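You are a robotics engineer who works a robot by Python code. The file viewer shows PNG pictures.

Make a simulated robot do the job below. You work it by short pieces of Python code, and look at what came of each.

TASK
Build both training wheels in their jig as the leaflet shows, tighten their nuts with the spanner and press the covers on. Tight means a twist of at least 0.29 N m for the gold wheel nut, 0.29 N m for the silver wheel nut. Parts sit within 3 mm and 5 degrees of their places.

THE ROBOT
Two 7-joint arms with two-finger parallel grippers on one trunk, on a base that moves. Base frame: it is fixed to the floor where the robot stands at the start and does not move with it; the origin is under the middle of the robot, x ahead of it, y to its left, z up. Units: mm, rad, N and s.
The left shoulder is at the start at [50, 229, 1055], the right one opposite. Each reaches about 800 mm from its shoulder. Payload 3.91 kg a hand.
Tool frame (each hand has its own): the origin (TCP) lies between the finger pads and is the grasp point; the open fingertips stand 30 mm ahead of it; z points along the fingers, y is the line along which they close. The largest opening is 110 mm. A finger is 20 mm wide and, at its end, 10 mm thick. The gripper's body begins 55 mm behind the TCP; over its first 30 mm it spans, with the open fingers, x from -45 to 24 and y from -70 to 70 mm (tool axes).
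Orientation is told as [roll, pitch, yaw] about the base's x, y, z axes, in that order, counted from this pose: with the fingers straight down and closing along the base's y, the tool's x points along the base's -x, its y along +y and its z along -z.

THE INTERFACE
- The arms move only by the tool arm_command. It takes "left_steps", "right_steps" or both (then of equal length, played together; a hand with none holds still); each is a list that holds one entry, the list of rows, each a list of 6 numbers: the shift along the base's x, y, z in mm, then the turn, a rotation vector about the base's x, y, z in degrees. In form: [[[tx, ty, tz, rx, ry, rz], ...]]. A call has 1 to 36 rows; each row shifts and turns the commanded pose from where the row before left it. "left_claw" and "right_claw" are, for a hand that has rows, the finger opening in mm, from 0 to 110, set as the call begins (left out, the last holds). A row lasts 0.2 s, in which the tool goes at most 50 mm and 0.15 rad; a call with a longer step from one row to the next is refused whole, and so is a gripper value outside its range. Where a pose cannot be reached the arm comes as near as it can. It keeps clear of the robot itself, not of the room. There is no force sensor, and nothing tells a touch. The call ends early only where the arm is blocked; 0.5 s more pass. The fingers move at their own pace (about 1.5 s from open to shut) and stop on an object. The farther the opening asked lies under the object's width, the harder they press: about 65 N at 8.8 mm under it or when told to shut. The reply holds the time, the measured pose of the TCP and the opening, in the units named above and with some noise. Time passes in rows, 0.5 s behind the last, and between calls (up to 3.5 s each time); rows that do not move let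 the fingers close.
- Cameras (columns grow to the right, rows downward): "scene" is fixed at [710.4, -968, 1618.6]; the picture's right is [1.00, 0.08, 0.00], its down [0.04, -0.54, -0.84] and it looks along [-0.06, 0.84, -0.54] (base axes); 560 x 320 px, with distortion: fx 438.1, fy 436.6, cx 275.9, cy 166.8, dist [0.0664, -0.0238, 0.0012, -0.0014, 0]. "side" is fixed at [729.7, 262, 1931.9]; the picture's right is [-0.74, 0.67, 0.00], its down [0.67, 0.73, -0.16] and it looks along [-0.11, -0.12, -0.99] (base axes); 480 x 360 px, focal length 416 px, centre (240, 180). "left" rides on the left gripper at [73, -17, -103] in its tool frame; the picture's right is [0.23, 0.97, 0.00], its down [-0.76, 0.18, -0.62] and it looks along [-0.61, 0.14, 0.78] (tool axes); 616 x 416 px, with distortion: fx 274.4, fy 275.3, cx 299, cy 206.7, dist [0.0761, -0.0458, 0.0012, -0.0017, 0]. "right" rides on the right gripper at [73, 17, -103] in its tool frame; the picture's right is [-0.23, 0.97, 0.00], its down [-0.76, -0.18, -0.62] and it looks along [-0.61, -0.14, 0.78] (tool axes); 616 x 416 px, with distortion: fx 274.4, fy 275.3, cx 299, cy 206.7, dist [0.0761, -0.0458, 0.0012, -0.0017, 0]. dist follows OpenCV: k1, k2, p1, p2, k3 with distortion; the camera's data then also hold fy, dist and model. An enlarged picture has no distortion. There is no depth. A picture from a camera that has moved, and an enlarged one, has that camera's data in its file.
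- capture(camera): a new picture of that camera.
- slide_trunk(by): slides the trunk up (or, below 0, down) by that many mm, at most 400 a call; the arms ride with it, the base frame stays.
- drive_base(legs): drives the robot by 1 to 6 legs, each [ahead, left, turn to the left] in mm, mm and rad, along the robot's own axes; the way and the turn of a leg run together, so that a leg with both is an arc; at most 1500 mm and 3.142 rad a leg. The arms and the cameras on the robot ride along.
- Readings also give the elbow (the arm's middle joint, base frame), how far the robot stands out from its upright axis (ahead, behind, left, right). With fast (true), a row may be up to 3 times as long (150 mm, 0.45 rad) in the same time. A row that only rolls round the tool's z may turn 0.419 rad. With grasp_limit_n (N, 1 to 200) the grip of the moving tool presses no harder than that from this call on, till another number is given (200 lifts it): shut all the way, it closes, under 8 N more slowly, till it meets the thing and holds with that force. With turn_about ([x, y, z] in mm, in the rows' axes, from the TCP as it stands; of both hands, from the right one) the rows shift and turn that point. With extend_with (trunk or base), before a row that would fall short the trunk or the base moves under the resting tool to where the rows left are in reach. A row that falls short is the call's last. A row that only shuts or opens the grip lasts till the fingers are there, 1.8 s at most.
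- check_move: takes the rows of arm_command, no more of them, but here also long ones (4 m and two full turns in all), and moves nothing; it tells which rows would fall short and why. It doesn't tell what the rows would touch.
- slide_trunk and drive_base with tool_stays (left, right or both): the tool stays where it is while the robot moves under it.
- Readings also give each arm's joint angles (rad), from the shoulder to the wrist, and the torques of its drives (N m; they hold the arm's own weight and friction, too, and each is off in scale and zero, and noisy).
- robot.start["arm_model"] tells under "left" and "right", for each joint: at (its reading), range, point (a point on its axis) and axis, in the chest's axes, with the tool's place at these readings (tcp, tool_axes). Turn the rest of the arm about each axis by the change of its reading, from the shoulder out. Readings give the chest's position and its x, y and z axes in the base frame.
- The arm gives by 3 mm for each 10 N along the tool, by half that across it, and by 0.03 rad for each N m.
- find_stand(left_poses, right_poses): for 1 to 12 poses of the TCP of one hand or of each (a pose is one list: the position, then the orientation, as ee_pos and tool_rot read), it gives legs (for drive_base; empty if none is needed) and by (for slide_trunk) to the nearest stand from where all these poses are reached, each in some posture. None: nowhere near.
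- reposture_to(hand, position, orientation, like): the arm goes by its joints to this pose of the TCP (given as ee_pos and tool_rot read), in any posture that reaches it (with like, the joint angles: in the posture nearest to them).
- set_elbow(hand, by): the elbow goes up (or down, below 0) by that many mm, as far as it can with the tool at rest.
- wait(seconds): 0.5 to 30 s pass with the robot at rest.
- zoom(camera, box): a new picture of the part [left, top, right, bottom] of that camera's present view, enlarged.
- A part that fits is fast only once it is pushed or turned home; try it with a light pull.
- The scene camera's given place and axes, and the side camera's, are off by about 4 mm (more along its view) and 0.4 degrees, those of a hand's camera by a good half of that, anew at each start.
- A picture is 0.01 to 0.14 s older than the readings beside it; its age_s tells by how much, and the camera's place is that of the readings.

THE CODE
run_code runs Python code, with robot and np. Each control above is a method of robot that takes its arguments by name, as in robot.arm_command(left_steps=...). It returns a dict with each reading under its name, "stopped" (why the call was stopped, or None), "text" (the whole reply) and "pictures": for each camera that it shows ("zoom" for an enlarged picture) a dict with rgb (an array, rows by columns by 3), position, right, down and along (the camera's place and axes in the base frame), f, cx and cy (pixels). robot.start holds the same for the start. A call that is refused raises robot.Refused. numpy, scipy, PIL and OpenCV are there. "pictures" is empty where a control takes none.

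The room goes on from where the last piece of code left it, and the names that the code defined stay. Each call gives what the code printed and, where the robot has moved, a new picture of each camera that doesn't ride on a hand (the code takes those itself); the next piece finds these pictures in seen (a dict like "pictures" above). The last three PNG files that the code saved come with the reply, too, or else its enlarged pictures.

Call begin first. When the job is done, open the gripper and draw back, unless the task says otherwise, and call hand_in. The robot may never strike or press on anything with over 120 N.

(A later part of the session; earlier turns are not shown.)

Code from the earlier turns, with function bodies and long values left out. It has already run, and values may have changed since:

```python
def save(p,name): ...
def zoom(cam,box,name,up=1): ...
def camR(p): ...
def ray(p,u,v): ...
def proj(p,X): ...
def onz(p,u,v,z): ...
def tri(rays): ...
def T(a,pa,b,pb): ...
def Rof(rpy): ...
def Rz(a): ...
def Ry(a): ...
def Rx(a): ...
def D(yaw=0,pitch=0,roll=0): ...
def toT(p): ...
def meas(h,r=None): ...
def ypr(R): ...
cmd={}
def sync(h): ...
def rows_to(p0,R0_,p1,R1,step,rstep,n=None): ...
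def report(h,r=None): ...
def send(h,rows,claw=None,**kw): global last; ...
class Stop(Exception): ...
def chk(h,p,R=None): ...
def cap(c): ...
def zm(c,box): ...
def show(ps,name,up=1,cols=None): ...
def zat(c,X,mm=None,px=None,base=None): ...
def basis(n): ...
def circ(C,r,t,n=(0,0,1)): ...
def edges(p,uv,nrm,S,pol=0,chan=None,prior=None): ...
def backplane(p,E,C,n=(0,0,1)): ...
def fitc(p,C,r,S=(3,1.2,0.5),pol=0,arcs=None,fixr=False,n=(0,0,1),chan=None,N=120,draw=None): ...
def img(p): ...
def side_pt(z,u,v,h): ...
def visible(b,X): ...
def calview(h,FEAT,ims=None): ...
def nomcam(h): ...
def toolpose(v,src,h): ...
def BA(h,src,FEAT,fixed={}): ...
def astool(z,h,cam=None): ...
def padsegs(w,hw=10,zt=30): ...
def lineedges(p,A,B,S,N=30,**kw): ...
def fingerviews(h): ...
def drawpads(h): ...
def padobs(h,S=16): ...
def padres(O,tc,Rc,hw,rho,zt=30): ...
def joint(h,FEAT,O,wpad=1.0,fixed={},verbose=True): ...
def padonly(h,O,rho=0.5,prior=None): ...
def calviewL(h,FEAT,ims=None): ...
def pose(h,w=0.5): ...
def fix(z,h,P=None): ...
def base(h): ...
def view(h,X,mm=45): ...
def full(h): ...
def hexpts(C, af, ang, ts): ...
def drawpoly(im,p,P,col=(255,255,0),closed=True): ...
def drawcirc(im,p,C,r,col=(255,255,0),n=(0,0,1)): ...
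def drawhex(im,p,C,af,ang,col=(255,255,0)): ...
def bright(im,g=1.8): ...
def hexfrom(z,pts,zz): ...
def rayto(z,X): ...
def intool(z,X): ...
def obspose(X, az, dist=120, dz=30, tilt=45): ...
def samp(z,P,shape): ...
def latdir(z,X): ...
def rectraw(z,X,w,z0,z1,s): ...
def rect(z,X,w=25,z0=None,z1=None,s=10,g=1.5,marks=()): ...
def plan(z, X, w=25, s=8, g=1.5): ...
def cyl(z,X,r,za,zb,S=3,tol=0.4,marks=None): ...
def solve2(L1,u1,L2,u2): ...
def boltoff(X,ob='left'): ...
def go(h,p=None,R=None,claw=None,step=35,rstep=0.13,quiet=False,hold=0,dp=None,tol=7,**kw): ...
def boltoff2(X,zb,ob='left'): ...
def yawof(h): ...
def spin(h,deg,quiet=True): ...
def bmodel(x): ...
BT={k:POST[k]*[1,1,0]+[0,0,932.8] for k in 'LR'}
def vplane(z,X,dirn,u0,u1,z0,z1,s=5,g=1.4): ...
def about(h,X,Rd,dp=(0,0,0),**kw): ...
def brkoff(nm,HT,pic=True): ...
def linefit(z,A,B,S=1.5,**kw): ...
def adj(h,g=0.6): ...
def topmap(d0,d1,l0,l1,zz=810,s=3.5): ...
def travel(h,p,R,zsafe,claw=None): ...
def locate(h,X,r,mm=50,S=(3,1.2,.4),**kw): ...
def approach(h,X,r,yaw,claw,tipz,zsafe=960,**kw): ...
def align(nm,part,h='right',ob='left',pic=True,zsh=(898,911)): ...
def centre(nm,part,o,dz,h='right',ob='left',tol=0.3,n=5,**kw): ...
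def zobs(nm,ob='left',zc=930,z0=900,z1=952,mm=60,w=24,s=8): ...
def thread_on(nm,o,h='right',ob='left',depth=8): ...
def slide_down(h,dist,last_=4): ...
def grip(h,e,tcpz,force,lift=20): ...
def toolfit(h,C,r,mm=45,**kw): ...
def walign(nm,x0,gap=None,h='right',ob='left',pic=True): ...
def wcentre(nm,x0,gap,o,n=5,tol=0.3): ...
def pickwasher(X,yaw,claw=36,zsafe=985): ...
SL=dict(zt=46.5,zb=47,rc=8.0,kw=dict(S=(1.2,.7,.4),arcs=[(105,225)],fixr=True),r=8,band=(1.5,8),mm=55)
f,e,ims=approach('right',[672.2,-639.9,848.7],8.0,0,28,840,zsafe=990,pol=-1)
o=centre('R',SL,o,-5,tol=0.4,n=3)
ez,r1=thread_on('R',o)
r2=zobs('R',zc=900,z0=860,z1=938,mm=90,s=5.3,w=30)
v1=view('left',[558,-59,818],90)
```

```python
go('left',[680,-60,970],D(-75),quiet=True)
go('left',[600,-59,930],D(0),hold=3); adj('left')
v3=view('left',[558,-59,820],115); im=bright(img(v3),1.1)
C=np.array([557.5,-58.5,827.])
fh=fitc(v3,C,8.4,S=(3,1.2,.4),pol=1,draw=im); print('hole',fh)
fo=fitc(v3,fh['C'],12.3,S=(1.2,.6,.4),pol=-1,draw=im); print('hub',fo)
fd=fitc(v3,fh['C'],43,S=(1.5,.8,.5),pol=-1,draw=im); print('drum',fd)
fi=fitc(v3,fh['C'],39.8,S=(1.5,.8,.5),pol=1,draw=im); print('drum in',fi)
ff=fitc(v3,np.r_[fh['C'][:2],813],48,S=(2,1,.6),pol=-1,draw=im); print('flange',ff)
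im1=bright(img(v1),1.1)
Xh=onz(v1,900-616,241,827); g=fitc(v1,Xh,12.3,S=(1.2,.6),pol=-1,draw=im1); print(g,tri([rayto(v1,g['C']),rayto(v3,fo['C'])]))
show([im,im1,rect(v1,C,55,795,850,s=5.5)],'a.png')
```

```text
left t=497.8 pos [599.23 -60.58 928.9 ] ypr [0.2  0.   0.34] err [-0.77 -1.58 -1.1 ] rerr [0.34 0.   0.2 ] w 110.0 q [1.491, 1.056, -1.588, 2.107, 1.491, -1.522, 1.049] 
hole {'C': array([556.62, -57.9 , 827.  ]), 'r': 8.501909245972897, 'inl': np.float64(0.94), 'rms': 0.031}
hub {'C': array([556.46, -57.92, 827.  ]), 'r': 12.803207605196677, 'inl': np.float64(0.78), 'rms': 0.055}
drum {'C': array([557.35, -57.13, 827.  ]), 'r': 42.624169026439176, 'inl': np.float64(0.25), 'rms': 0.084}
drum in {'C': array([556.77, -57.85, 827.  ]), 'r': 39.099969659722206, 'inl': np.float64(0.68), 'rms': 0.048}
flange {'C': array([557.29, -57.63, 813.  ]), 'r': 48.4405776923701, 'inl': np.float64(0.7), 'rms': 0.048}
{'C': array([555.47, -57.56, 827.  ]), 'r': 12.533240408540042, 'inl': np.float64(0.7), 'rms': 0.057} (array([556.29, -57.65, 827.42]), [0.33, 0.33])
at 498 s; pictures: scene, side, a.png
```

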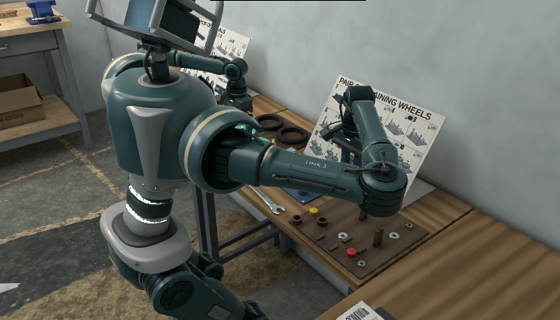

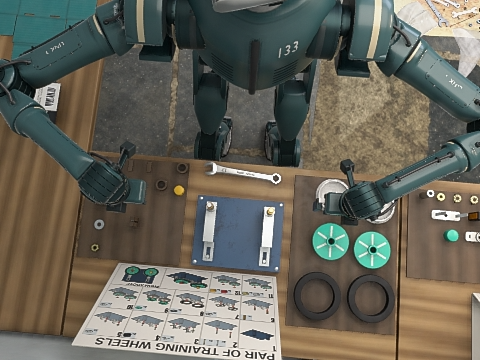

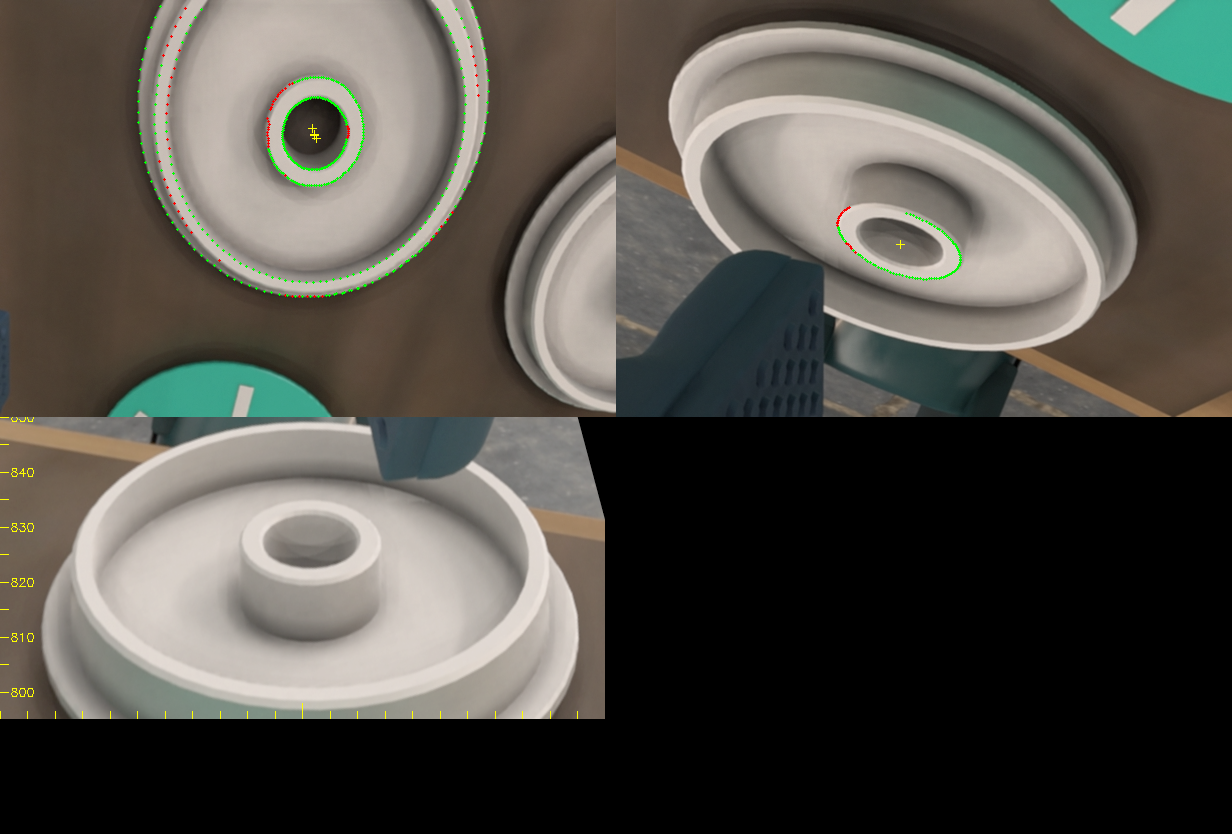

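```python
spin('right',-270)
go('right',[680,-530,1000],D(90,-45),claw=110,quiet=True)
go('right',[680,-520,908],step=20,hold=2); adj('right')
HK=dict(pol=1)
f,e,ims=approach('left',[556.4,-57.8,827.4],8.5,0,40,819,zsafe=920,**HK)
grip('left',e,849.5,35,lift=25)
f,z,im=toolfit('left',[0,0,22],8.5,mm=110,S=(2,1,.4),pol=1); print(f)
for r_,zz,pol in ((39.1,22,1),(48.4,36,-1)): print(fitc(z,np.r_[f['C'][:2],zz],r_,S=(2,1,.5),pol=pol,draw=im))
show([ims[1],im],'a.png')
```

```text
right t=504.5 pos [ 680.82 -519.52  906.5 ] ypr [ 90.21 -45.03  -0.11] err [ 0.82  0.48 -1.5 ] rerr [ 0.03 -0.08  0.13] w 110.1 q [1.016, 1.068, -1.169, 1.653, -1.108, 1.14, 1.925] 
high {'C': array([558.08, -57.96, 827.4 ]), 'r': 8.598847810375897, 'inl': np.float64(1.0), 'rms': 0.018}
low {'C': array([557.04, -57.53, 827.4 ]), 'r': 8.554082197495402, 'inl': np.float64(1.0), 'rms': 0.023} [ 0.68  0.02 33.6 ]
left t=508.4 pos [556.49 -57.42 849.1 ] ypr [0.14 0.29 0.63] err [-0.48  0.1  -0.4 ] rerr [0.63 0.29 0.14] w 40.5 q [1.297, 1.107, -1.665, 2.201, 1.267, -1.386, 1.124] 
left t=510.2 pos [556.49 -57.42 849.2 ] ypr [0.2  0.46 0.63] err [-0.48  0.1  -0.3 ] rerr [0.63 0.46 0.2 ] w 24.9 q [1.297, 1.107, -1.665, 2.201, 1.267, -1.386, 1.124] 
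{'C': array([-0.34,  0.46, 22.  ]), 'r': 9.009833234568061, 'inl': np.float64(0.52), 'rms': 0.067}
{'C': array([-0.36,  0.03, 22.  ]), 'r': 39.168587044451606, 'inl': np.float64(0.63), 'rms': 0.076}
{'C': array([-1.85,  0.29, 36.  ]), 'r': 48.71340414526206, 'inl': np.float64(0.42), 'rms': 0.07}
at 512 s; pictures: scene, side, a.png
```

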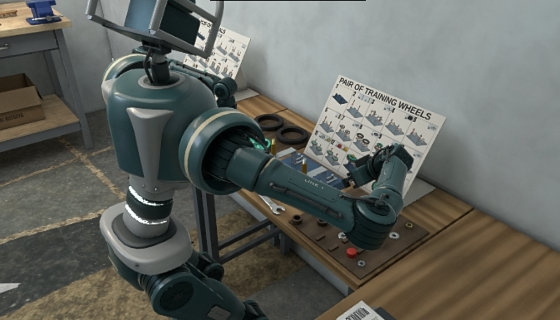

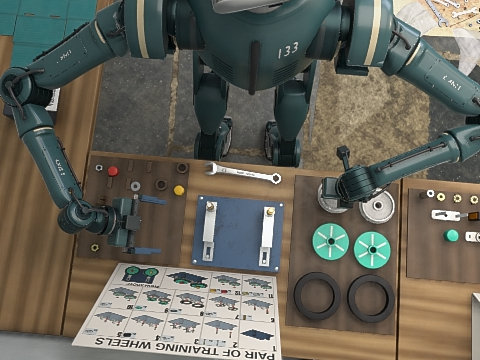

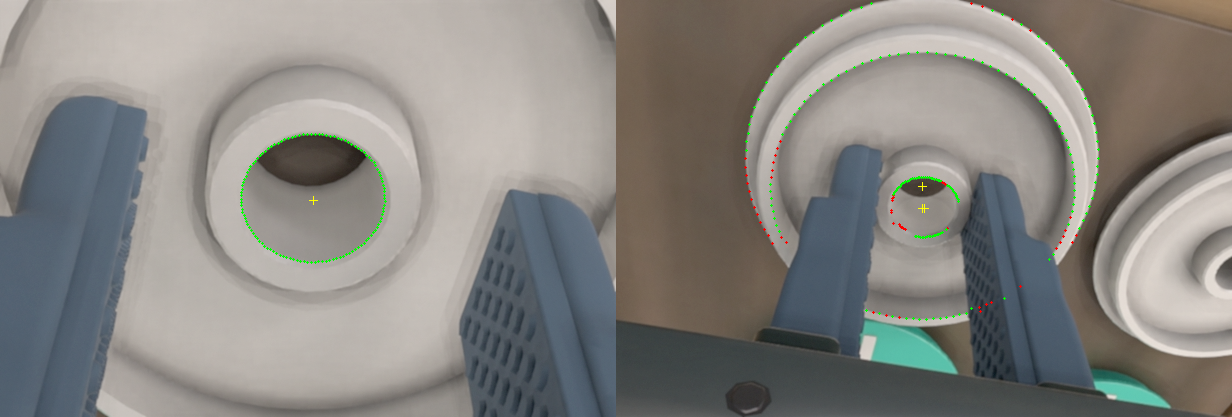

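```python
travel('left',[BT['R'][0],BT['R'][1],982],D(0),1000)
X=BT['R']; b=view('right',[X[0],X[1],935],85); a=view('left',cmd['left'][0]-[0,0,25],45)
mb=[]; print(cyl(b,X,8.1,895,912,marks=mb),cyl(b,X,12.7,940,943,marks=mb,S=4))
show([rect(b,X,55,895,970,s=5.5,marks=mb),bright(img(a),1.1)],'a.png')
```

```text
{'u': 0.13, 'r': 8.25, 'g': (16.9, 54.5)} {'u': -1.42, 'r': 12.3, 'g': (0.6, 0.6)}
at 517 s; pictures: scene, side, a.png
```

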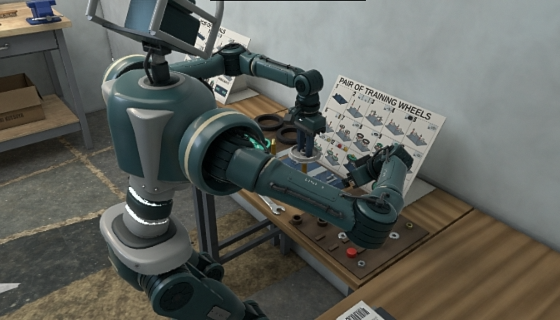

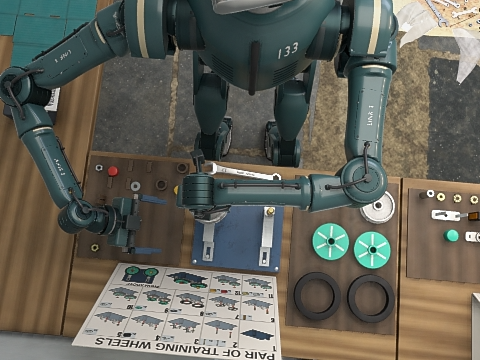

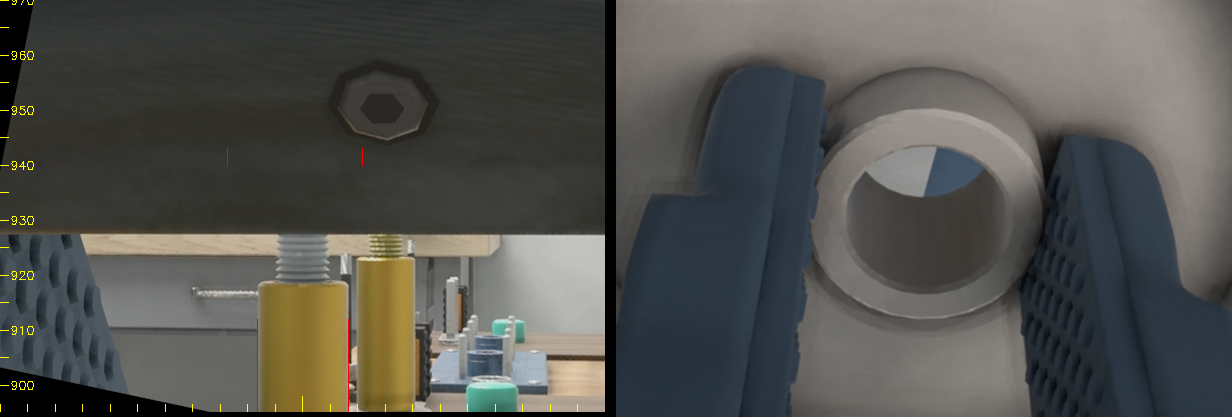

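```python
go('right',[680,-515,926],D(90,-57),hold=3)
b=view('right',[X[0],X[1],935],85)
mb=[]; print(cyl(b,X,8.1,895,912,marks=mb),cyl(b,X,12.7,940,942,marks=mb,S=4))
show([rect(b,X,55,895,970,s=7,marks=mb)],'a.png')
```

```text
right t=517.7 pos [ 680.88 -514.28  925.8 ] ypr [ 89.75 -56.72   0.46] err [ 0.88  0.72 -0.2 ] rerr [-0.28  0.25  0.14] w 110.1 q [0.965, 1.08, -1.124, 1.609, -0.88, 1.124, 1.775] 
{'u': 0.1, 'r': 8.23, 'g': (11.9, 44.3)} {'u': -0.52, 'r': 13.0, 'g': (16.5, 19.2)}
at 518 s; pictures: scene, side, a.png
```

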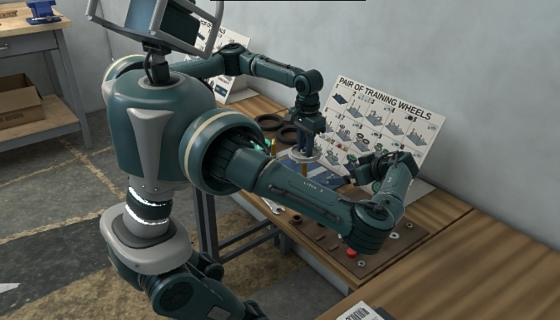

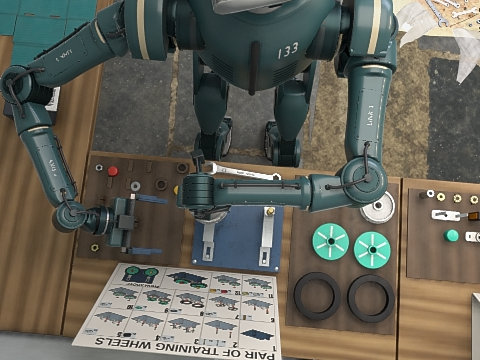

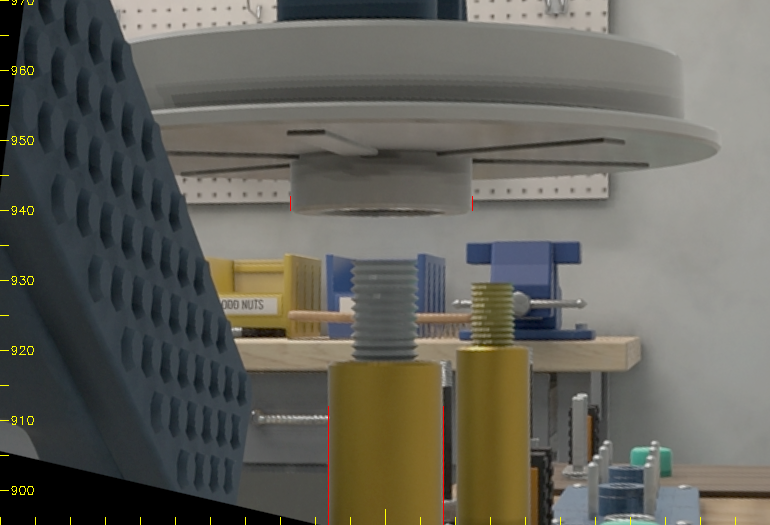

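```python
def hubalign(nm,zt,zb,rb=13.0,pic=True,band=(0.6,3),rh=8.55,obs=True):
    X=BT[nm]; p,R=pose('left'); a=view('left',[X[0],X[1],p[2]-zt-4],40); b=view('right',[X[0],X[1],922],60)
    La=latdir(a,X); Lb=latdir(b,X); im=bright(img(a),1.3); mb=[]
    f=fitc(a,p+R@np.array([0,0,zt]),rh,S=(1.5,.7,.3),arcs=[(120,260)],draw=im,fixr=True)
    cands=[]
    for dx in (-1.5,0,1.5):
      for dy in (-1.2,0,1.2):
        g_=fitc(a,np.r_[f['C'][:2]+[dx,dy],X[2]],4.92,S=(0.8,0.5,.3),arcs=[(-110,130)],fixr=True)
        if g_: cands.append(g_)
    best=max(cands,key=lambda g:g['inl']); drawcirc(im,a,best['C'],4.92,(255,0,255))
    o1=(f['C']-best['C'])[:2]
    cs=cyl(b,X,8.1,909,915,marks=mb,tol=0.25); z0=p[2]-zb; cb=cyl(b,X,rb,z0+band[0],z0+band[1],marks=mb,S=3,tol=0.3)
    o=solve2(La,o1@La[:2],Lb,cb['u']-cs['u']) if obs else o1
    print(f"hole {f['inl']} {intool(a,f['C'])} top {best['inl']} own off {o1} | sleeve {cs} boss {cb} | off {o}")
    if pic: show([rect(b,X,26,900,946,s=9,marks=mb),im],'a.png')
    return o
go('left',dp=[0.6,0,-19],step=4,hold=3)
o=hubalign('R',22,42.5)
```

```text
left t=519.4 pos [ 620.47 -381.57  964.3 ] ypr [0.14 0.4  0.57] err [ 1.14 -1.03  1.  ] rerr [0.57 0.4  0.14] w 24.9 q [1.595, 0.016, -1.576, 1.51, 1.6, -1.58, 1.489] 
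hole 0.91 [ 0.05  0.   22.  ] top 0.92 own off [-0.47 -0.06] | sleeve {'u': 0.25, 'r': 8.22, 'g': (19.0, 48.9)} boss {'u': 0.57, 'r': 12.95, 'g': (16.0, 22.7)} | off [0.3  0.14]
at 519 s; pictures: scene, side, a.png
```

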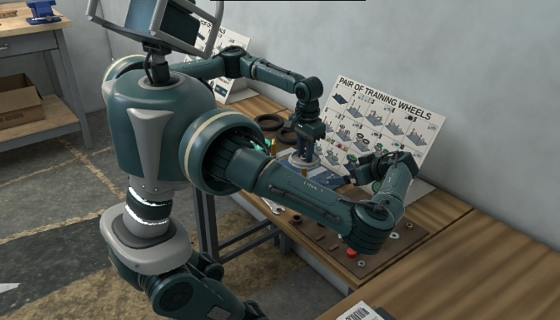

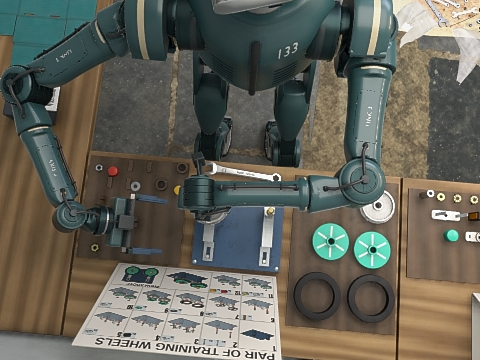

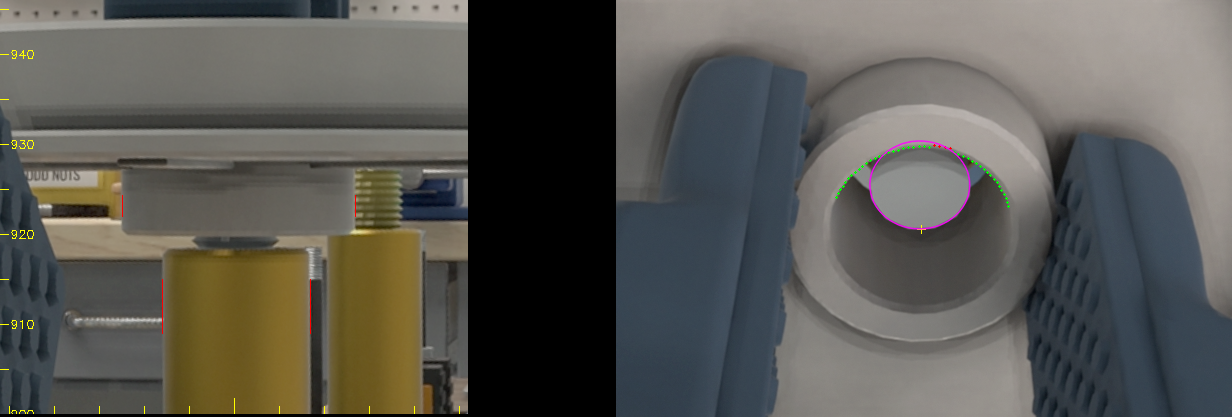

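```python
ez,r1=thread_on('R',o*2,h='left',ob='right')
assert ez<3
slide_down('left',37.5)
r2=zobs('R','right',zc=895,z0=855,z1=935,mm=90,s=5.2,w=55)
go('left',claw=40,hold=2,quiet=True)
go('left',dp=[0,0,70],step=15,quiet=True)
r3=zobs('R','right',zc=895,z0=855,z1=935,mm=90,s=5.2,w=55)
f,e,ims=approach('left',[571.5,60,827.4],8.5,0,40,819,zsafe=985,**HK)
show([r2,r3,r1,ims[1]],'a.png')
```

```text
left t=521.7 pos [ 620.14 -380.59  954.6 ] ypr [0.09 0.29 0.69] err [ 0.77  0.39 -1.  ] rerr [0.69 0.29 0.08] w 24.9 q [1.581, 0.017, -1.588, 1.51, 1.587, -1.567, 1.487] 
left t=525.1 pos [ 619.93 -380.53  919.  ] ypr [0.14 0.34 0.57] err [0.56 0.46 0.9 ] rerr [0.57 0.34 0.14] w 24.9 q [1.518, 0.016, -1.632, 1.503, 1.527, -1.517, 1.484] 
high {'C': array([571.42,  61.11, 827.4 ]), 'r': 8.555507509992722, 'inl': np.float64(1.0), 'rms': 0.016}
low {'C': array([571.34,  60.6 , 827.4 ]), 'r': 8.551024081700545, 'inl': np.float64(1.0), 'rms': 0.019} [ 0.09 -0.9  33.9 ]
at 533 s; pictures: scene, side, a.png
```

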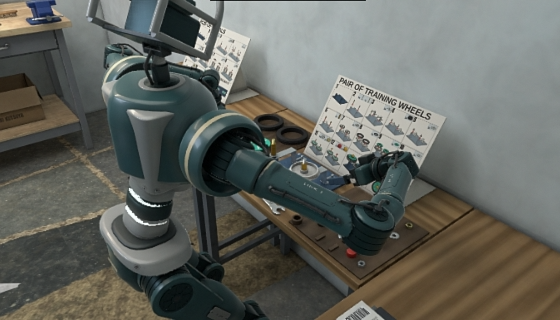

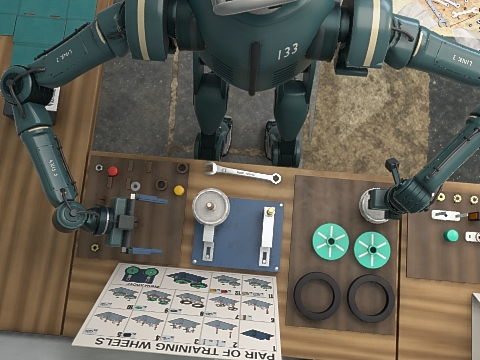

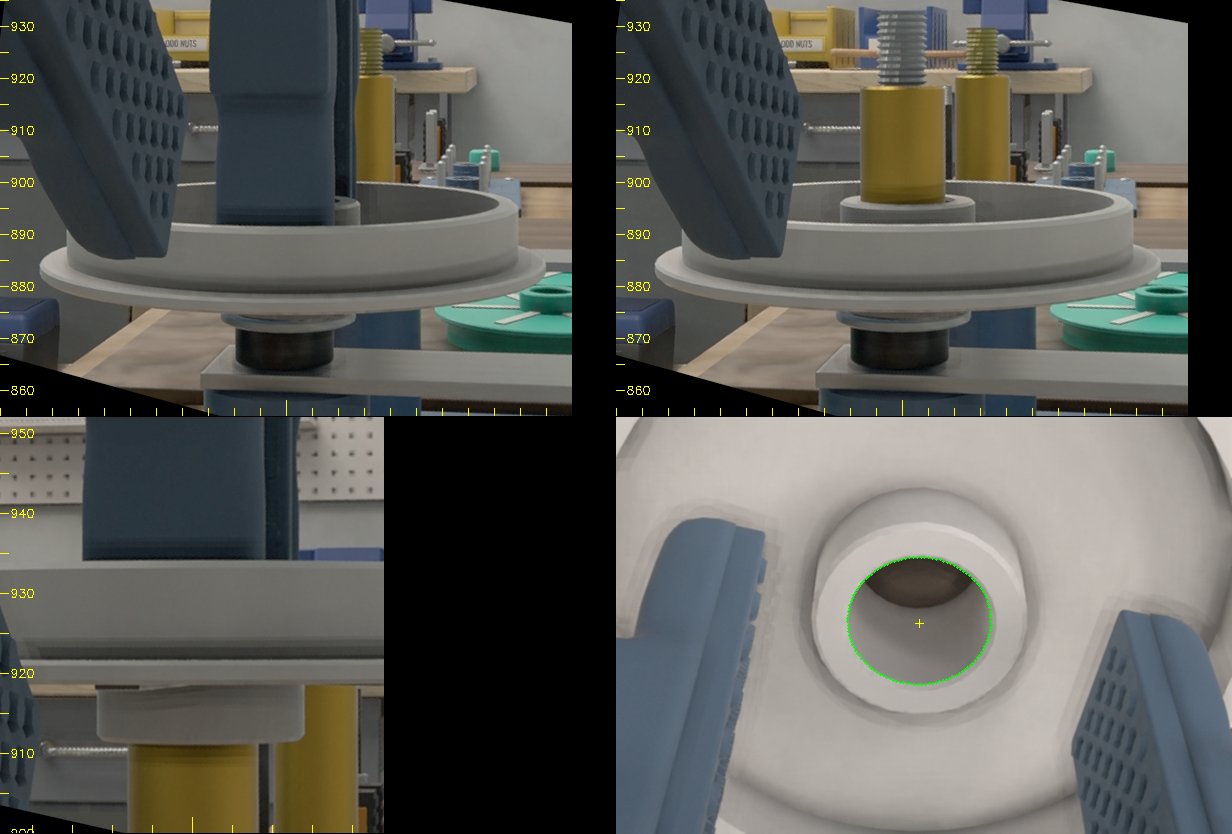

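```python
grip('left',e,849.5,35,lift=25)
go('right',dp=[15,0,0],hold=1,quiet=True)
travel('left',[BT['L'][0],BT['L'][1],982],D(0),1000)
X=BT['L']; b=view('right',[X[0],X[1],930],70); mb=[]
c1=cyl(b,X,8.1,909,915,marks=mb,tol=0.25); c2=cyl(b,X,13,940.3,942.3,marks=mb,S=3,tol=0.3); print(c1,c2)
r0=rect(b,X,26,900,950,s=8,marks=mb)
du=c2['u']-c1['u']; assert abs(du)<2.5
go('left',dp=np.r_[-du*latdir(b,X)[:2],-18.5],step=4,hold=3)
o=hubalign('L',22,42.5); show(r0,'b.png')
```

```text
left t=534.2 pos [571.28  60.61 849.9 ] ypr [0.09 0.17 0.46] err [0.23 0.45 0.7 ] rerr [0.46 0.17 0.09] w 39.8 q [1.306, 1.382, -1.641, 2.054, 1.363, -1.311, 0.696] 
left t=536.0 pos [571.22  60.54 849.9 ] ypr [0.09 0.17 0.46] err [0.16 0.38 0.7 ] rerr [0.46 0.17 0.09] w 24.8 q [1.306, 1.382, -1.641, 2.054, 1.363, -1.311, 0.696] 
{'u': 1.1, 'r': 8.23, 'g': (15.0, 23.9)} {'u': 2.8, 'r': 12.93, 'g': (16.1, 19.1)}
left t=544.4 pos [ 620.6  -229.54  963.2 ] ypr [0.09 0.23 0.46] err [ 1.32  1.22 -0.06] rerr [0.46 0.23 0.09] w 24.8 q [1.566, 0.497, -1.532, 1.894, 1.58, -1.614, 1.391] 
hole 0.96 [-0.08  0.02 22.  ] top 0.91 own off [0.39 0.43] | sleeve {'u': 0.98, 'r': 8.25, 'g': (17.7, 26.1)} boss {'u': 1.33, 'r': 13.05, 'g': (14.3, 42.4)} | off [0.3  0.41]
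at 544 s; pictures: scene, side, a.png, b.png
```

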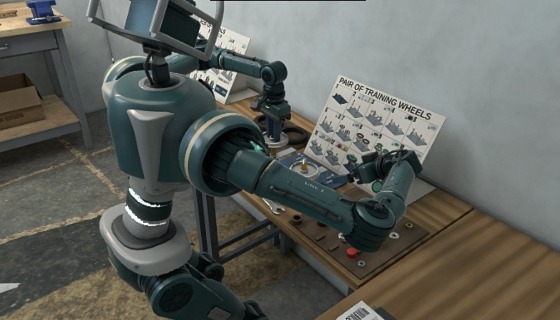

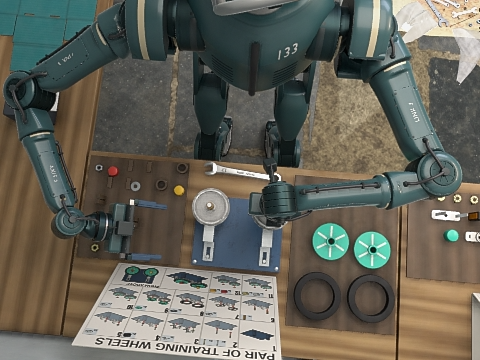

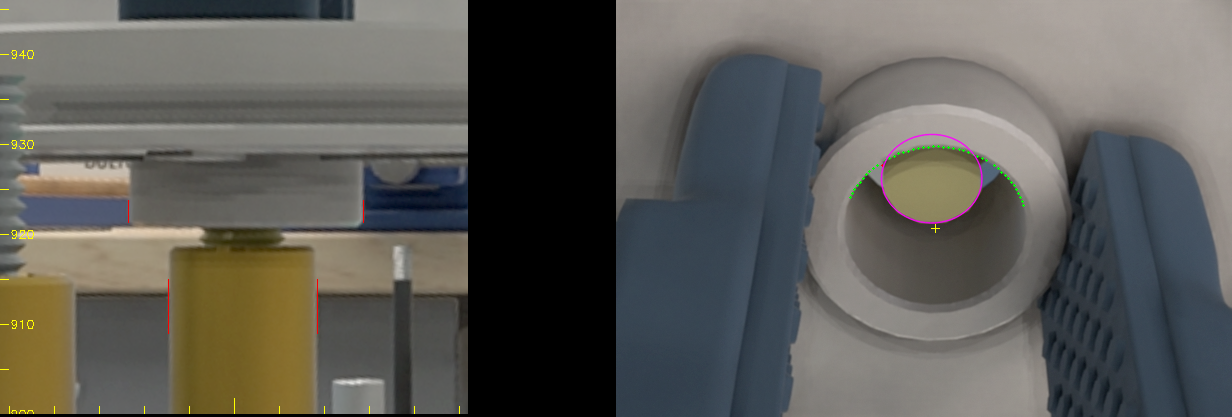

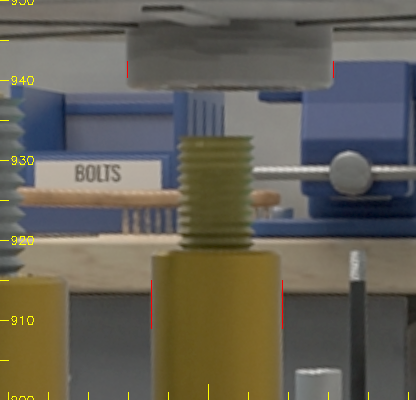

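```python
ez,r1=thread_on('L',o*2,h='left',ob='right')
assert ez<3
slide_down('left',38.2)
go('left',claw=40,hold=2,quiet=True)
go('left',dp=[0,0,70],step=15,quiet=True)
r3=zobs('L','right',zc=895,z0=855,z1=935,mm=90,s=5.2,w=55)
go('left',[700,-100,990],D(-90),quiet=True,claw=50)
T1=np.array([820,-90,829.])
go('left',[800,-110,950],D(-90),hold=3); adj('left')
z=view('left',T1,150); im=bright(img(z),1.8)
fi=fitc(z,T1,43.5,S=(4,2,.8),draw=im); fo=fitc(z,T1,61,S=(4,2,.8),draw=im); print(fi,fo); TV=z
show([r3,im],'a.png')
```

```text
left t=546.7 pos [ 618.35 -231.55  955.7 ] ypr [0.09 0.23 0.46] err [-1.03 -0.74  0.46] rerr [0.46 0.23 0.09] w 24.8 q [1.552, 0.496, -1.541, 1.899, 1.562, -1.604, 1.396] 
left t=550.2 pos [ 617.56 -231.23  919.4 ] ypr [0.09 0.06 0.52] err [-1.82 -0.42  2.36] rerr [0.52 0.06 0.09] w 24.8 q [1.485, 0.496, -1.587, 1.89, 1.482, -1.55, 1.391] 
left t=557.4 pos [ 799.85 -112.47  950.3 ] ypr [-89.81   0.29   0.29] err [-0.15 -2.47  0.3 ] rerr [ 0.29 -0.29  0.19] w 49.7 q [1.492, 0.478, -1.457, 1.145, 1.468, -1.613, -0.913] 
{'C': array([820.98, -86.44, 829.  ]), 'r': 43.20143716048614, 'inl': np.float64(0.52), 'rms': 0.064} {'C': array([820.77, -86.36, 829.  ]), 'r': 59.05786514593323, 'inl': np.float64(0.62), 'rms': 0.066}
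at 557 s; pictures: scene, side, a.png
```

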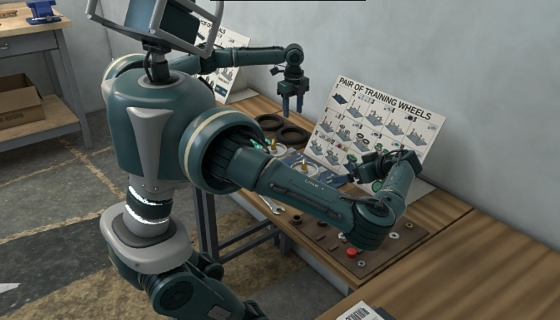

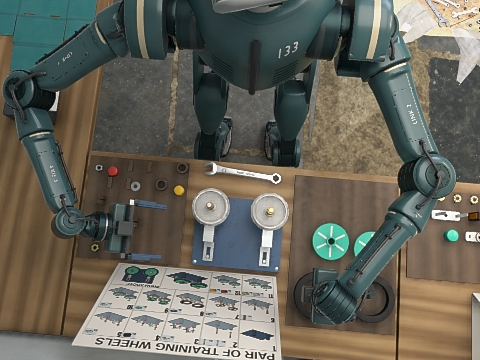

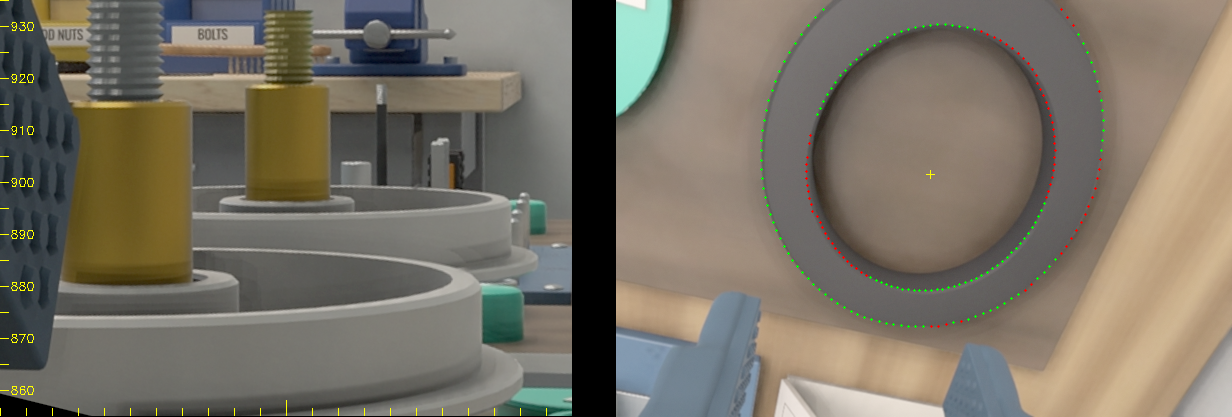

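```python
go('left',[820,-30,930],D(-90,-15),hold=3)
z=view('left',T1,150); im=bright(img(z),1.8)
r1_=rayto(TV,fi['C'])
best=None
for zz in (822,826,830):
    C=r1_[0]+r1_[1]*(zz-r1_[0][2])/r1_[1][2]
    g=fitc(z,C,43.5,S=(2,1,.6),draw=im if zz==826 else None); print(zz,C,g, tri([r1_,rayto(z,g['C'])]))
show([im,rect(z,C,70,780,860,s=4.4,g=1.8)],'a.png')
```

```text
left t=558.7 pos [820.76 -29.   928.9 ] ypr [-89.87 -14.78   0.23] err [ 0.76  1.   -1.1 ] rerr [ 0.22 -0.22  0.19] w 49.7 q [1.391, 0.606, -1.332, 0.935, 1.618, -1.511, -1.269] 
822 [822.21 -87.94 822.  ] {'C': array([822.03, -89.39, 822.  ]), 'r': 44.178810755019995, 'inl': np.float64(0.74), 'rms': 0.048} (array([821.79, -87.44, 824.33]), [0.01, 0.01])
826 [821.51 -87.08 826.  ] {'C': array([821.61, -86.04, 826.  ]), 'r': 43.239891777339444, 'inl': np.float64(0.75), 'rms': 0.05} (array([821.79, -87.44, 824.33]), [0.01, 0.01])
830 [820.81 -86.23 830.  ] {'C': array([820.96, -82.55, 830.  ]), 'r': 42.512231384028205, 'inl': np.float64(0.56), 'rms': 0.061} (array([821.69, -87.45, 824.19]), [0.13, 0.13])
at 559 s; pictures: scene, side, a.png
```

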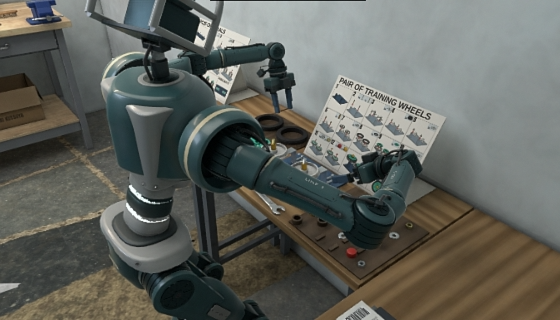

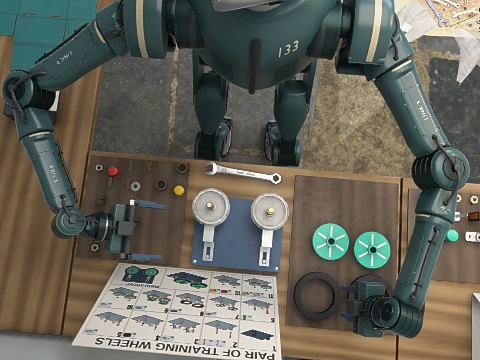

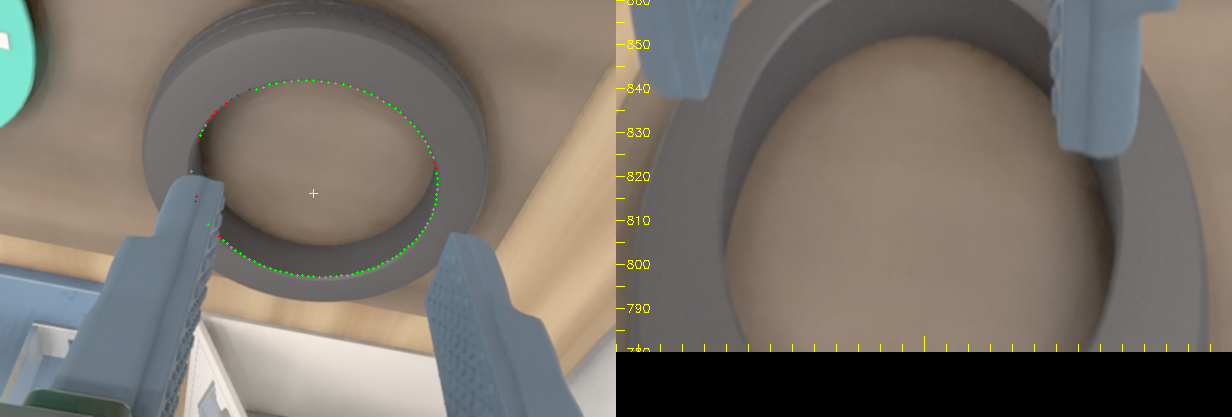

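```python
T1=np.array([821.8,-87.4,824.5])
TK=dict(mm=125,S=(3,1.5,.6))
f,e,ims=approach('left',T1,43.6,-90,54,817.5,zsafe=930,**TK)
go('left',dp=[e[0],e[1],848-pose('left')[0][2]],step=5,hold=2)
go('left',claw=71,hold=6,grasp_limit_n=40)
z0=view('left',T1,125)
go('left',dp=[0,0,8],step=2,hold=3)
z1=view('left',T1+[0,0,8],125)
for z,dz in ((z0,0),(z1,8)):
    g=fitc(z,T1+[0,0,dz],43.6,S=(3,1.5,.6)); print(g,intool(z,g['C']))
show([bright(img(z0)),bright(img(z1))],'a.png')
```

```text
high {'C': array([821.58, -88.52, 824.5 ]), 'r': 44.28458411578488, 'inl': np.float64(0.55), 'rms': 0.061}
low {'C': array([821.53, -87.65, 824.5 ]), 'r': 43.92581813749468, 'inl': np.float64(0.49), 'rms': 0.068} [ 0.01 -0.59 35.  ]
left t=563.4 pos [822.2  -86.84 848.7 ] ypr [-89.81   0.23   0.74] err [0.95 1.51 0.7 ] rerr [ 0.23 -0.74  0.19] w 53.8 q [1.333, 0.417, -1.477, 0.922, 1.389, -1.428, -1.068] 
left t=565.4 pos [822.27 -86.9  848.6 ] ypr [-89.81   0.23   0.74] err [1.02 1.45 0.6 ] rerr [ 0.23 -0.74  0.19] w 67.2 q [1.333, 0.417, -1.477, 0.922, 1.391, -1.428, -1.068] 
left t=566.9 pos [820.71 -86.69 855.6 ] ypr [-89.81   0.23   0.74] err [-0.54  1.66 -0.4 ] rerr [ 0.23 -0.74  0.19] w 67.2 q [1.344, 0.426, -1.471, 0.937, 1.391, -1.443, -1.061] 
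{'C': array([822.02, -87.2 , 824.5 ]), 'r': 44.01749516279854, 'inl': np.float64(0.55), 'rms': 0.069} [ 0.37  0.08 23.8 ]
{'C': array([821.38, -86.77, 832.5 ]), 'r': 43.89746469938885, 'inl': np.float64(0.53), 'rms': 0.069} [ 0.69  0.22 23.3 ]
at 567 s; pictures: scene, side, a.png
```

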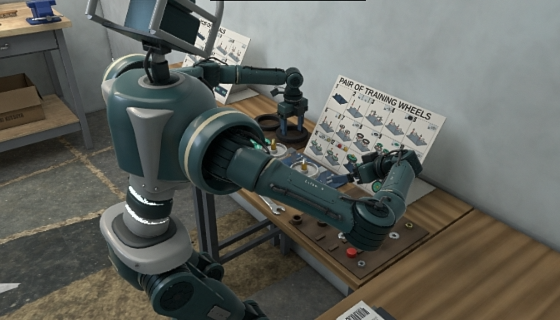

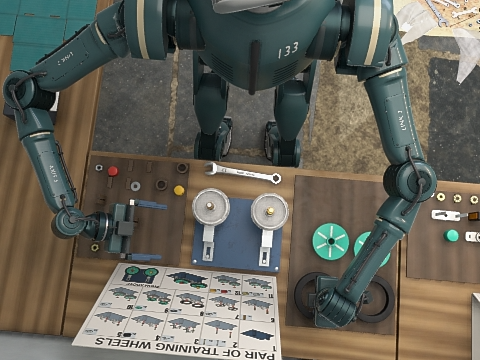

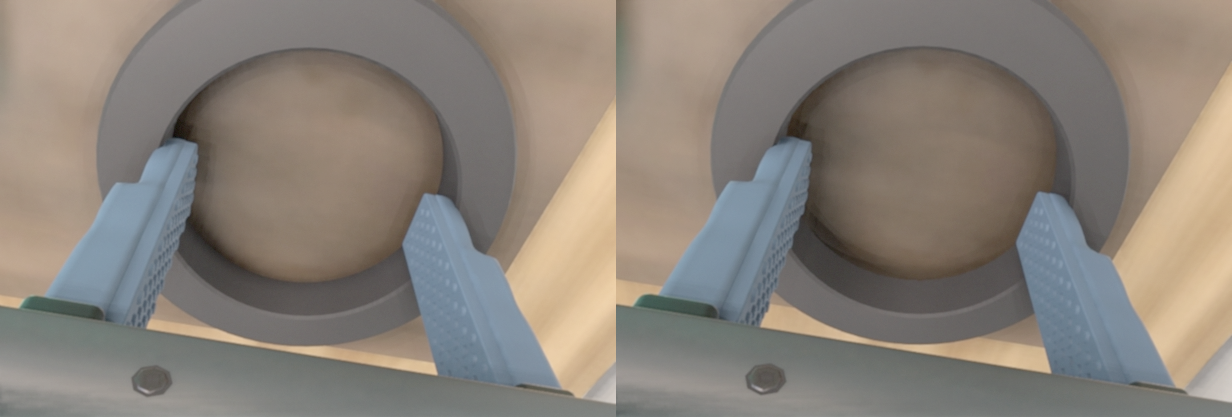

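```python
go('right',[636,-525,926],hold=1,quiet=True)
go('left',dp=[0,0,30],step=8,quiet=True)
go('left',[790,-90,995],step=20,quiet=True)
go('left',[690,-130,995],D(-45),step=25,quiet=True)
go('left',[BT['R'][0],BT['R'][1],995],D(0),step=25,quiet=True)
go('left',[BT['R'][0],BT['R'][1],946],step=12,hold=3); adj('left')
def tyrealign(nm,pic=True):
    X=BT[nm]; p,R=pose('left'); a=view('left',[X[0],X[1],p[2]-30],120); b=view('right',[X[0],X[1],905],110)
    La=latdir(a,X); Lb=latdir(b,X); im=bright(img(a),1.5); mb=[]
    f=fitc(a,p+R@np.array([0.5,0.1,23.4]),43.9,S=(2,1,.6),arcs=[(-50,50),(125,235)],draw=im)
    g=fitc(a,[X[0],X[1],896],39.1,S=(2.5,1.2,.6),arcs=[(-55,55)],pol=1,fixr=True,draw=im)
    hb=fitc(a,[X[0],X[1],896],12.8,S=(2,1,.5),arcs=[(70,290)],fixr=True,draw=im)
    z0=p[2]-42
    ct=cyl(b,X,62.5,z0+7,z0+13,marks=mb,S=4,tol=2.5); cd=cyl(b,X,43.5,888,892,marks=mb,S=3,tol=0.8)
    print('tyre',f['inl'],intool(a,f['C']),'drum',g['inl'],g['C'],'hub',hb['inl'],hb['C'],'own off',(f['C']-g['C'])[:2],(f['C']-hb['C'])[:2],'|',ct,cd,'obs',ct['u']-cd['u'],Lb)
    if pic: show([rect(b,X,70,865,940,s=5,marks=mb),im],'a.png')
    return solve2(La,(f['C']-hb['C'])@La,Lb,ct['u']-cd['u'])
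o=tyrealign('R'); print(o)
```

```text
left t=577.0 pos [ 620.42 -380.44  945.9 ] ypr [0.09 0.23 0.57] err [ 0.72  0.21 -0.1 ] rerr [0.57 0.23 0.08] w 67.2 q [1.464, 0.017, -1.484, 1.515, 1.463, -1.658, 1.484] 
tyre 0.42 [ 0.02  0.92 23.4 ] drum 0.33 [ 617.15 -380.6   896.  ] hub 0.64 [ 620.64 -380.34  896.  ] own off [3.05 1.18] [-0.44  0.91] | {'u': 0.05, 'r': 62.23, 'g': (9.4, 30.5)} {'u': 0.93, 'r': 43.35, 'g': (18.0, 24.1)} obs -0.88 [ 1.   -0.01  0.  ]
[-0.88  0.81]
at 577 s; pictures: scene, side, a.png
```

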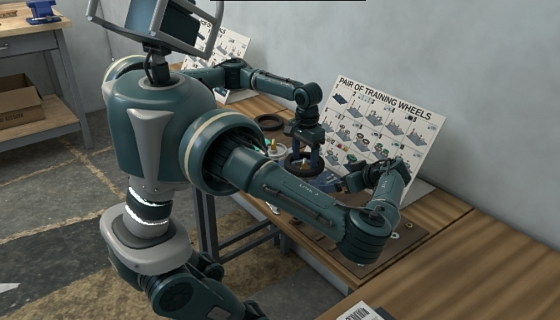

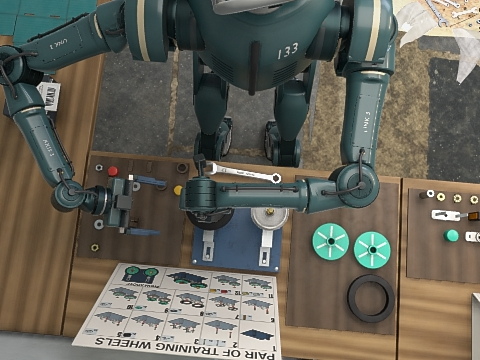

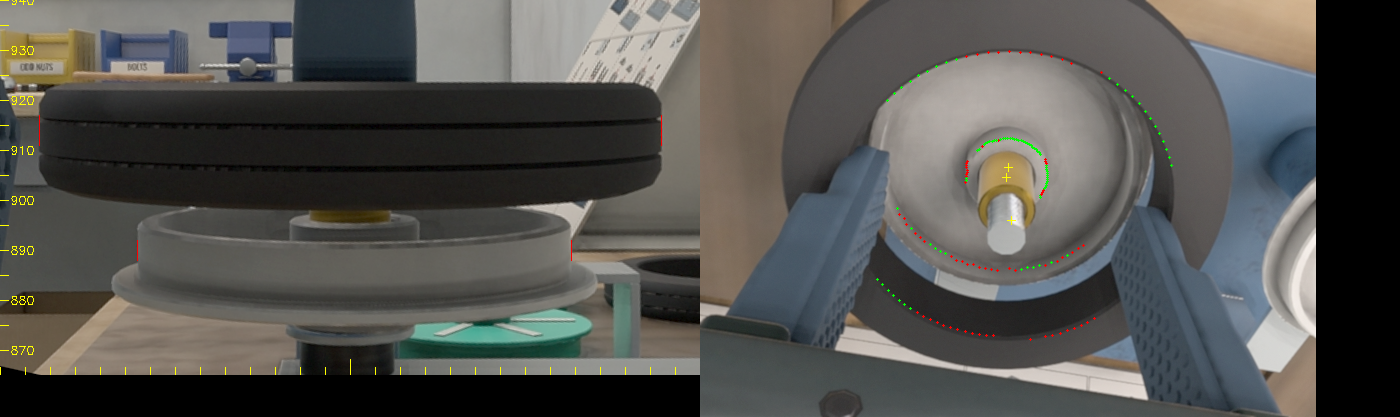

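```python
def tyrealign(nm,pic=True,obs=True):
    X=BT[nm]; p,R=pose('left'); a=view('left',[X[0],X[1],p[2]-30],120); b=view('right',[X[0],X[1],905],110)
    La=latdir(a,X); Lb=latdir(b,X); im=bright(img(a),1.5); mb=[]
    f=fitc(a,p+R@np.array([0.5,0.1,23.4]),43.9,S=(1.5,.8,.5),arcs=[(135,250)],pol=-1,fixr=True,draw=im)
    hb=fitc(a,[X[0],X[1],896],12.8,S=(2,1,.5),arcs=[(120,260)],fixr=True,draw=im)
    sl=fitc(a,[X[0],X[1],932.8],4.92,S=(2,1,.5),fixr=True,draw=im)
    z0=p[2]-42
    ct=cyl(b,X,62.2,z0+7,z0+13,marks=mb,S=4,tol=2.5); cd=cyl(b,X,43.3,887,891,marks=mb,S=3,tol=0.8)
    print('tyre',f['inl'],intool(a,f['C']),'hub',hb['inl'],intool(a,hb['C']),'bolt',intool(a,sl['C']),'own off',(f['C']-hb['C'])[:2],'|',ct,cd,'obs',round(ct['u']-cd['u'],2))
    if pic: show([rect(b,X,70,865,940,s=4.4,marks=mb),im],'a.png')
    return solve2(La,(f['C']-hb['C'])@La,Lb,ct['u']-cd['u']) if obs else (f['C']-hb['C'])[:2]
go('left',dp=[0.9,-0.3,-5],step=3,hold=3)
o=tyrealign('R'); print(o)
```

```text
left t=578.1 pos [ 620.37 -380.94  941.7 ] ypr [0.09 0.23 0.57] err [-0.66 -0.11  0.76] rerr [0.57 0.23 0.08] w 67.2 q [1.457, 0.014, -1.489, 1.508, 1.456, -1.651, 1.478] 
tyre 0.71 [-0.27  0.28 23.4 ] hub 0.61 [ 0.45  0.64 45.33] bolt [1.54 0.29 8.53] own off [ 0.77 -0.49] | {'u': 0.97, 'r': 62.45, 'g': (18.0, 32.8)} {'u': 0.93, 'r': 43.35, 'g': (15.1, 18.7)} obs 0.04
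[ 0.04 -0.68]
at 578 s; pictures: scene, side, a.png
```

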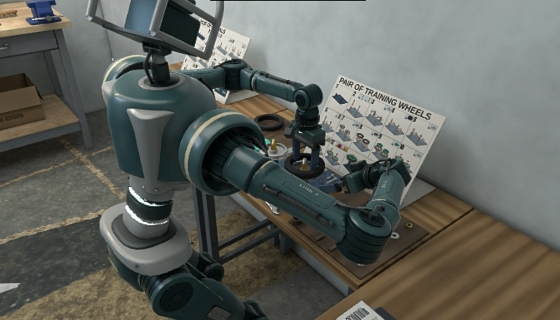

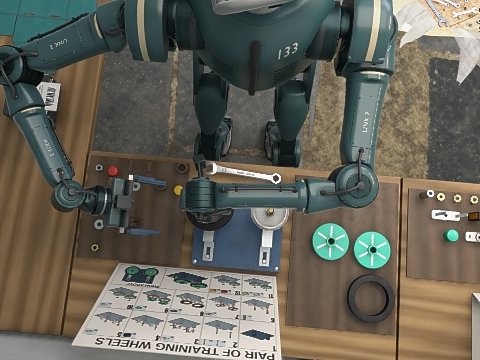

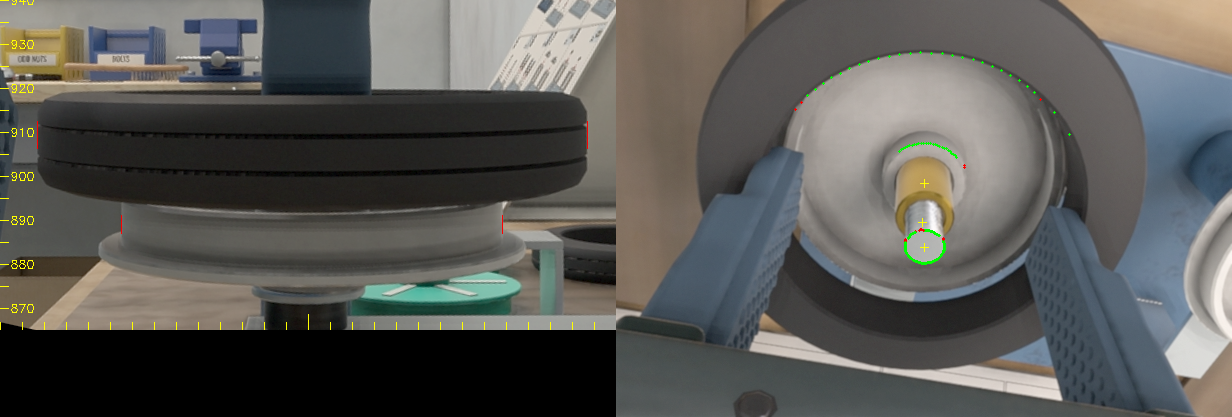

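```python
def wheelpic(nm,s=4.4): 
    X=BT[nm]; return rect(view('right',[X[0],X[1],900],110),X,70,860,940,s=s)
go('left',dp=[0,0.55,-1.5],hold=1,quiet=True)
e=go('left',dp=[0,0,-5.5],step=1,hold=2); r1=wheelpic('R')
if e[2]<2.5:
    e=go('left',dp=[0,0,-7.5],step=1.2,hold=2)
r2=wheelpic('R')
show([r1,r2],'a.png')
```

```text
left t=580.3 pos [ 620.43 -380.72  936.3 ] ypr [0.09 0.23 0.57] err [-0.6  -0.45  2.36] rerr [0.57 0.23 0.08] w 67.2 q [1.445, 0.017, -1.497, 1.511, 1.445, -1.642, 1.48] 
left t=582.2 pos [ 621.22 -380.9   927.6 ] ypr [0.09 0.23 0.57] err [ 0.19 -0.63  1.16] rerr [0.57 0.23 0.08] w 67.2 q [1.456, 0.017, -1.524, 1.508, 1.456, -1.618, 1.48]
at 582 s; pictures: scene, side, a.png
```

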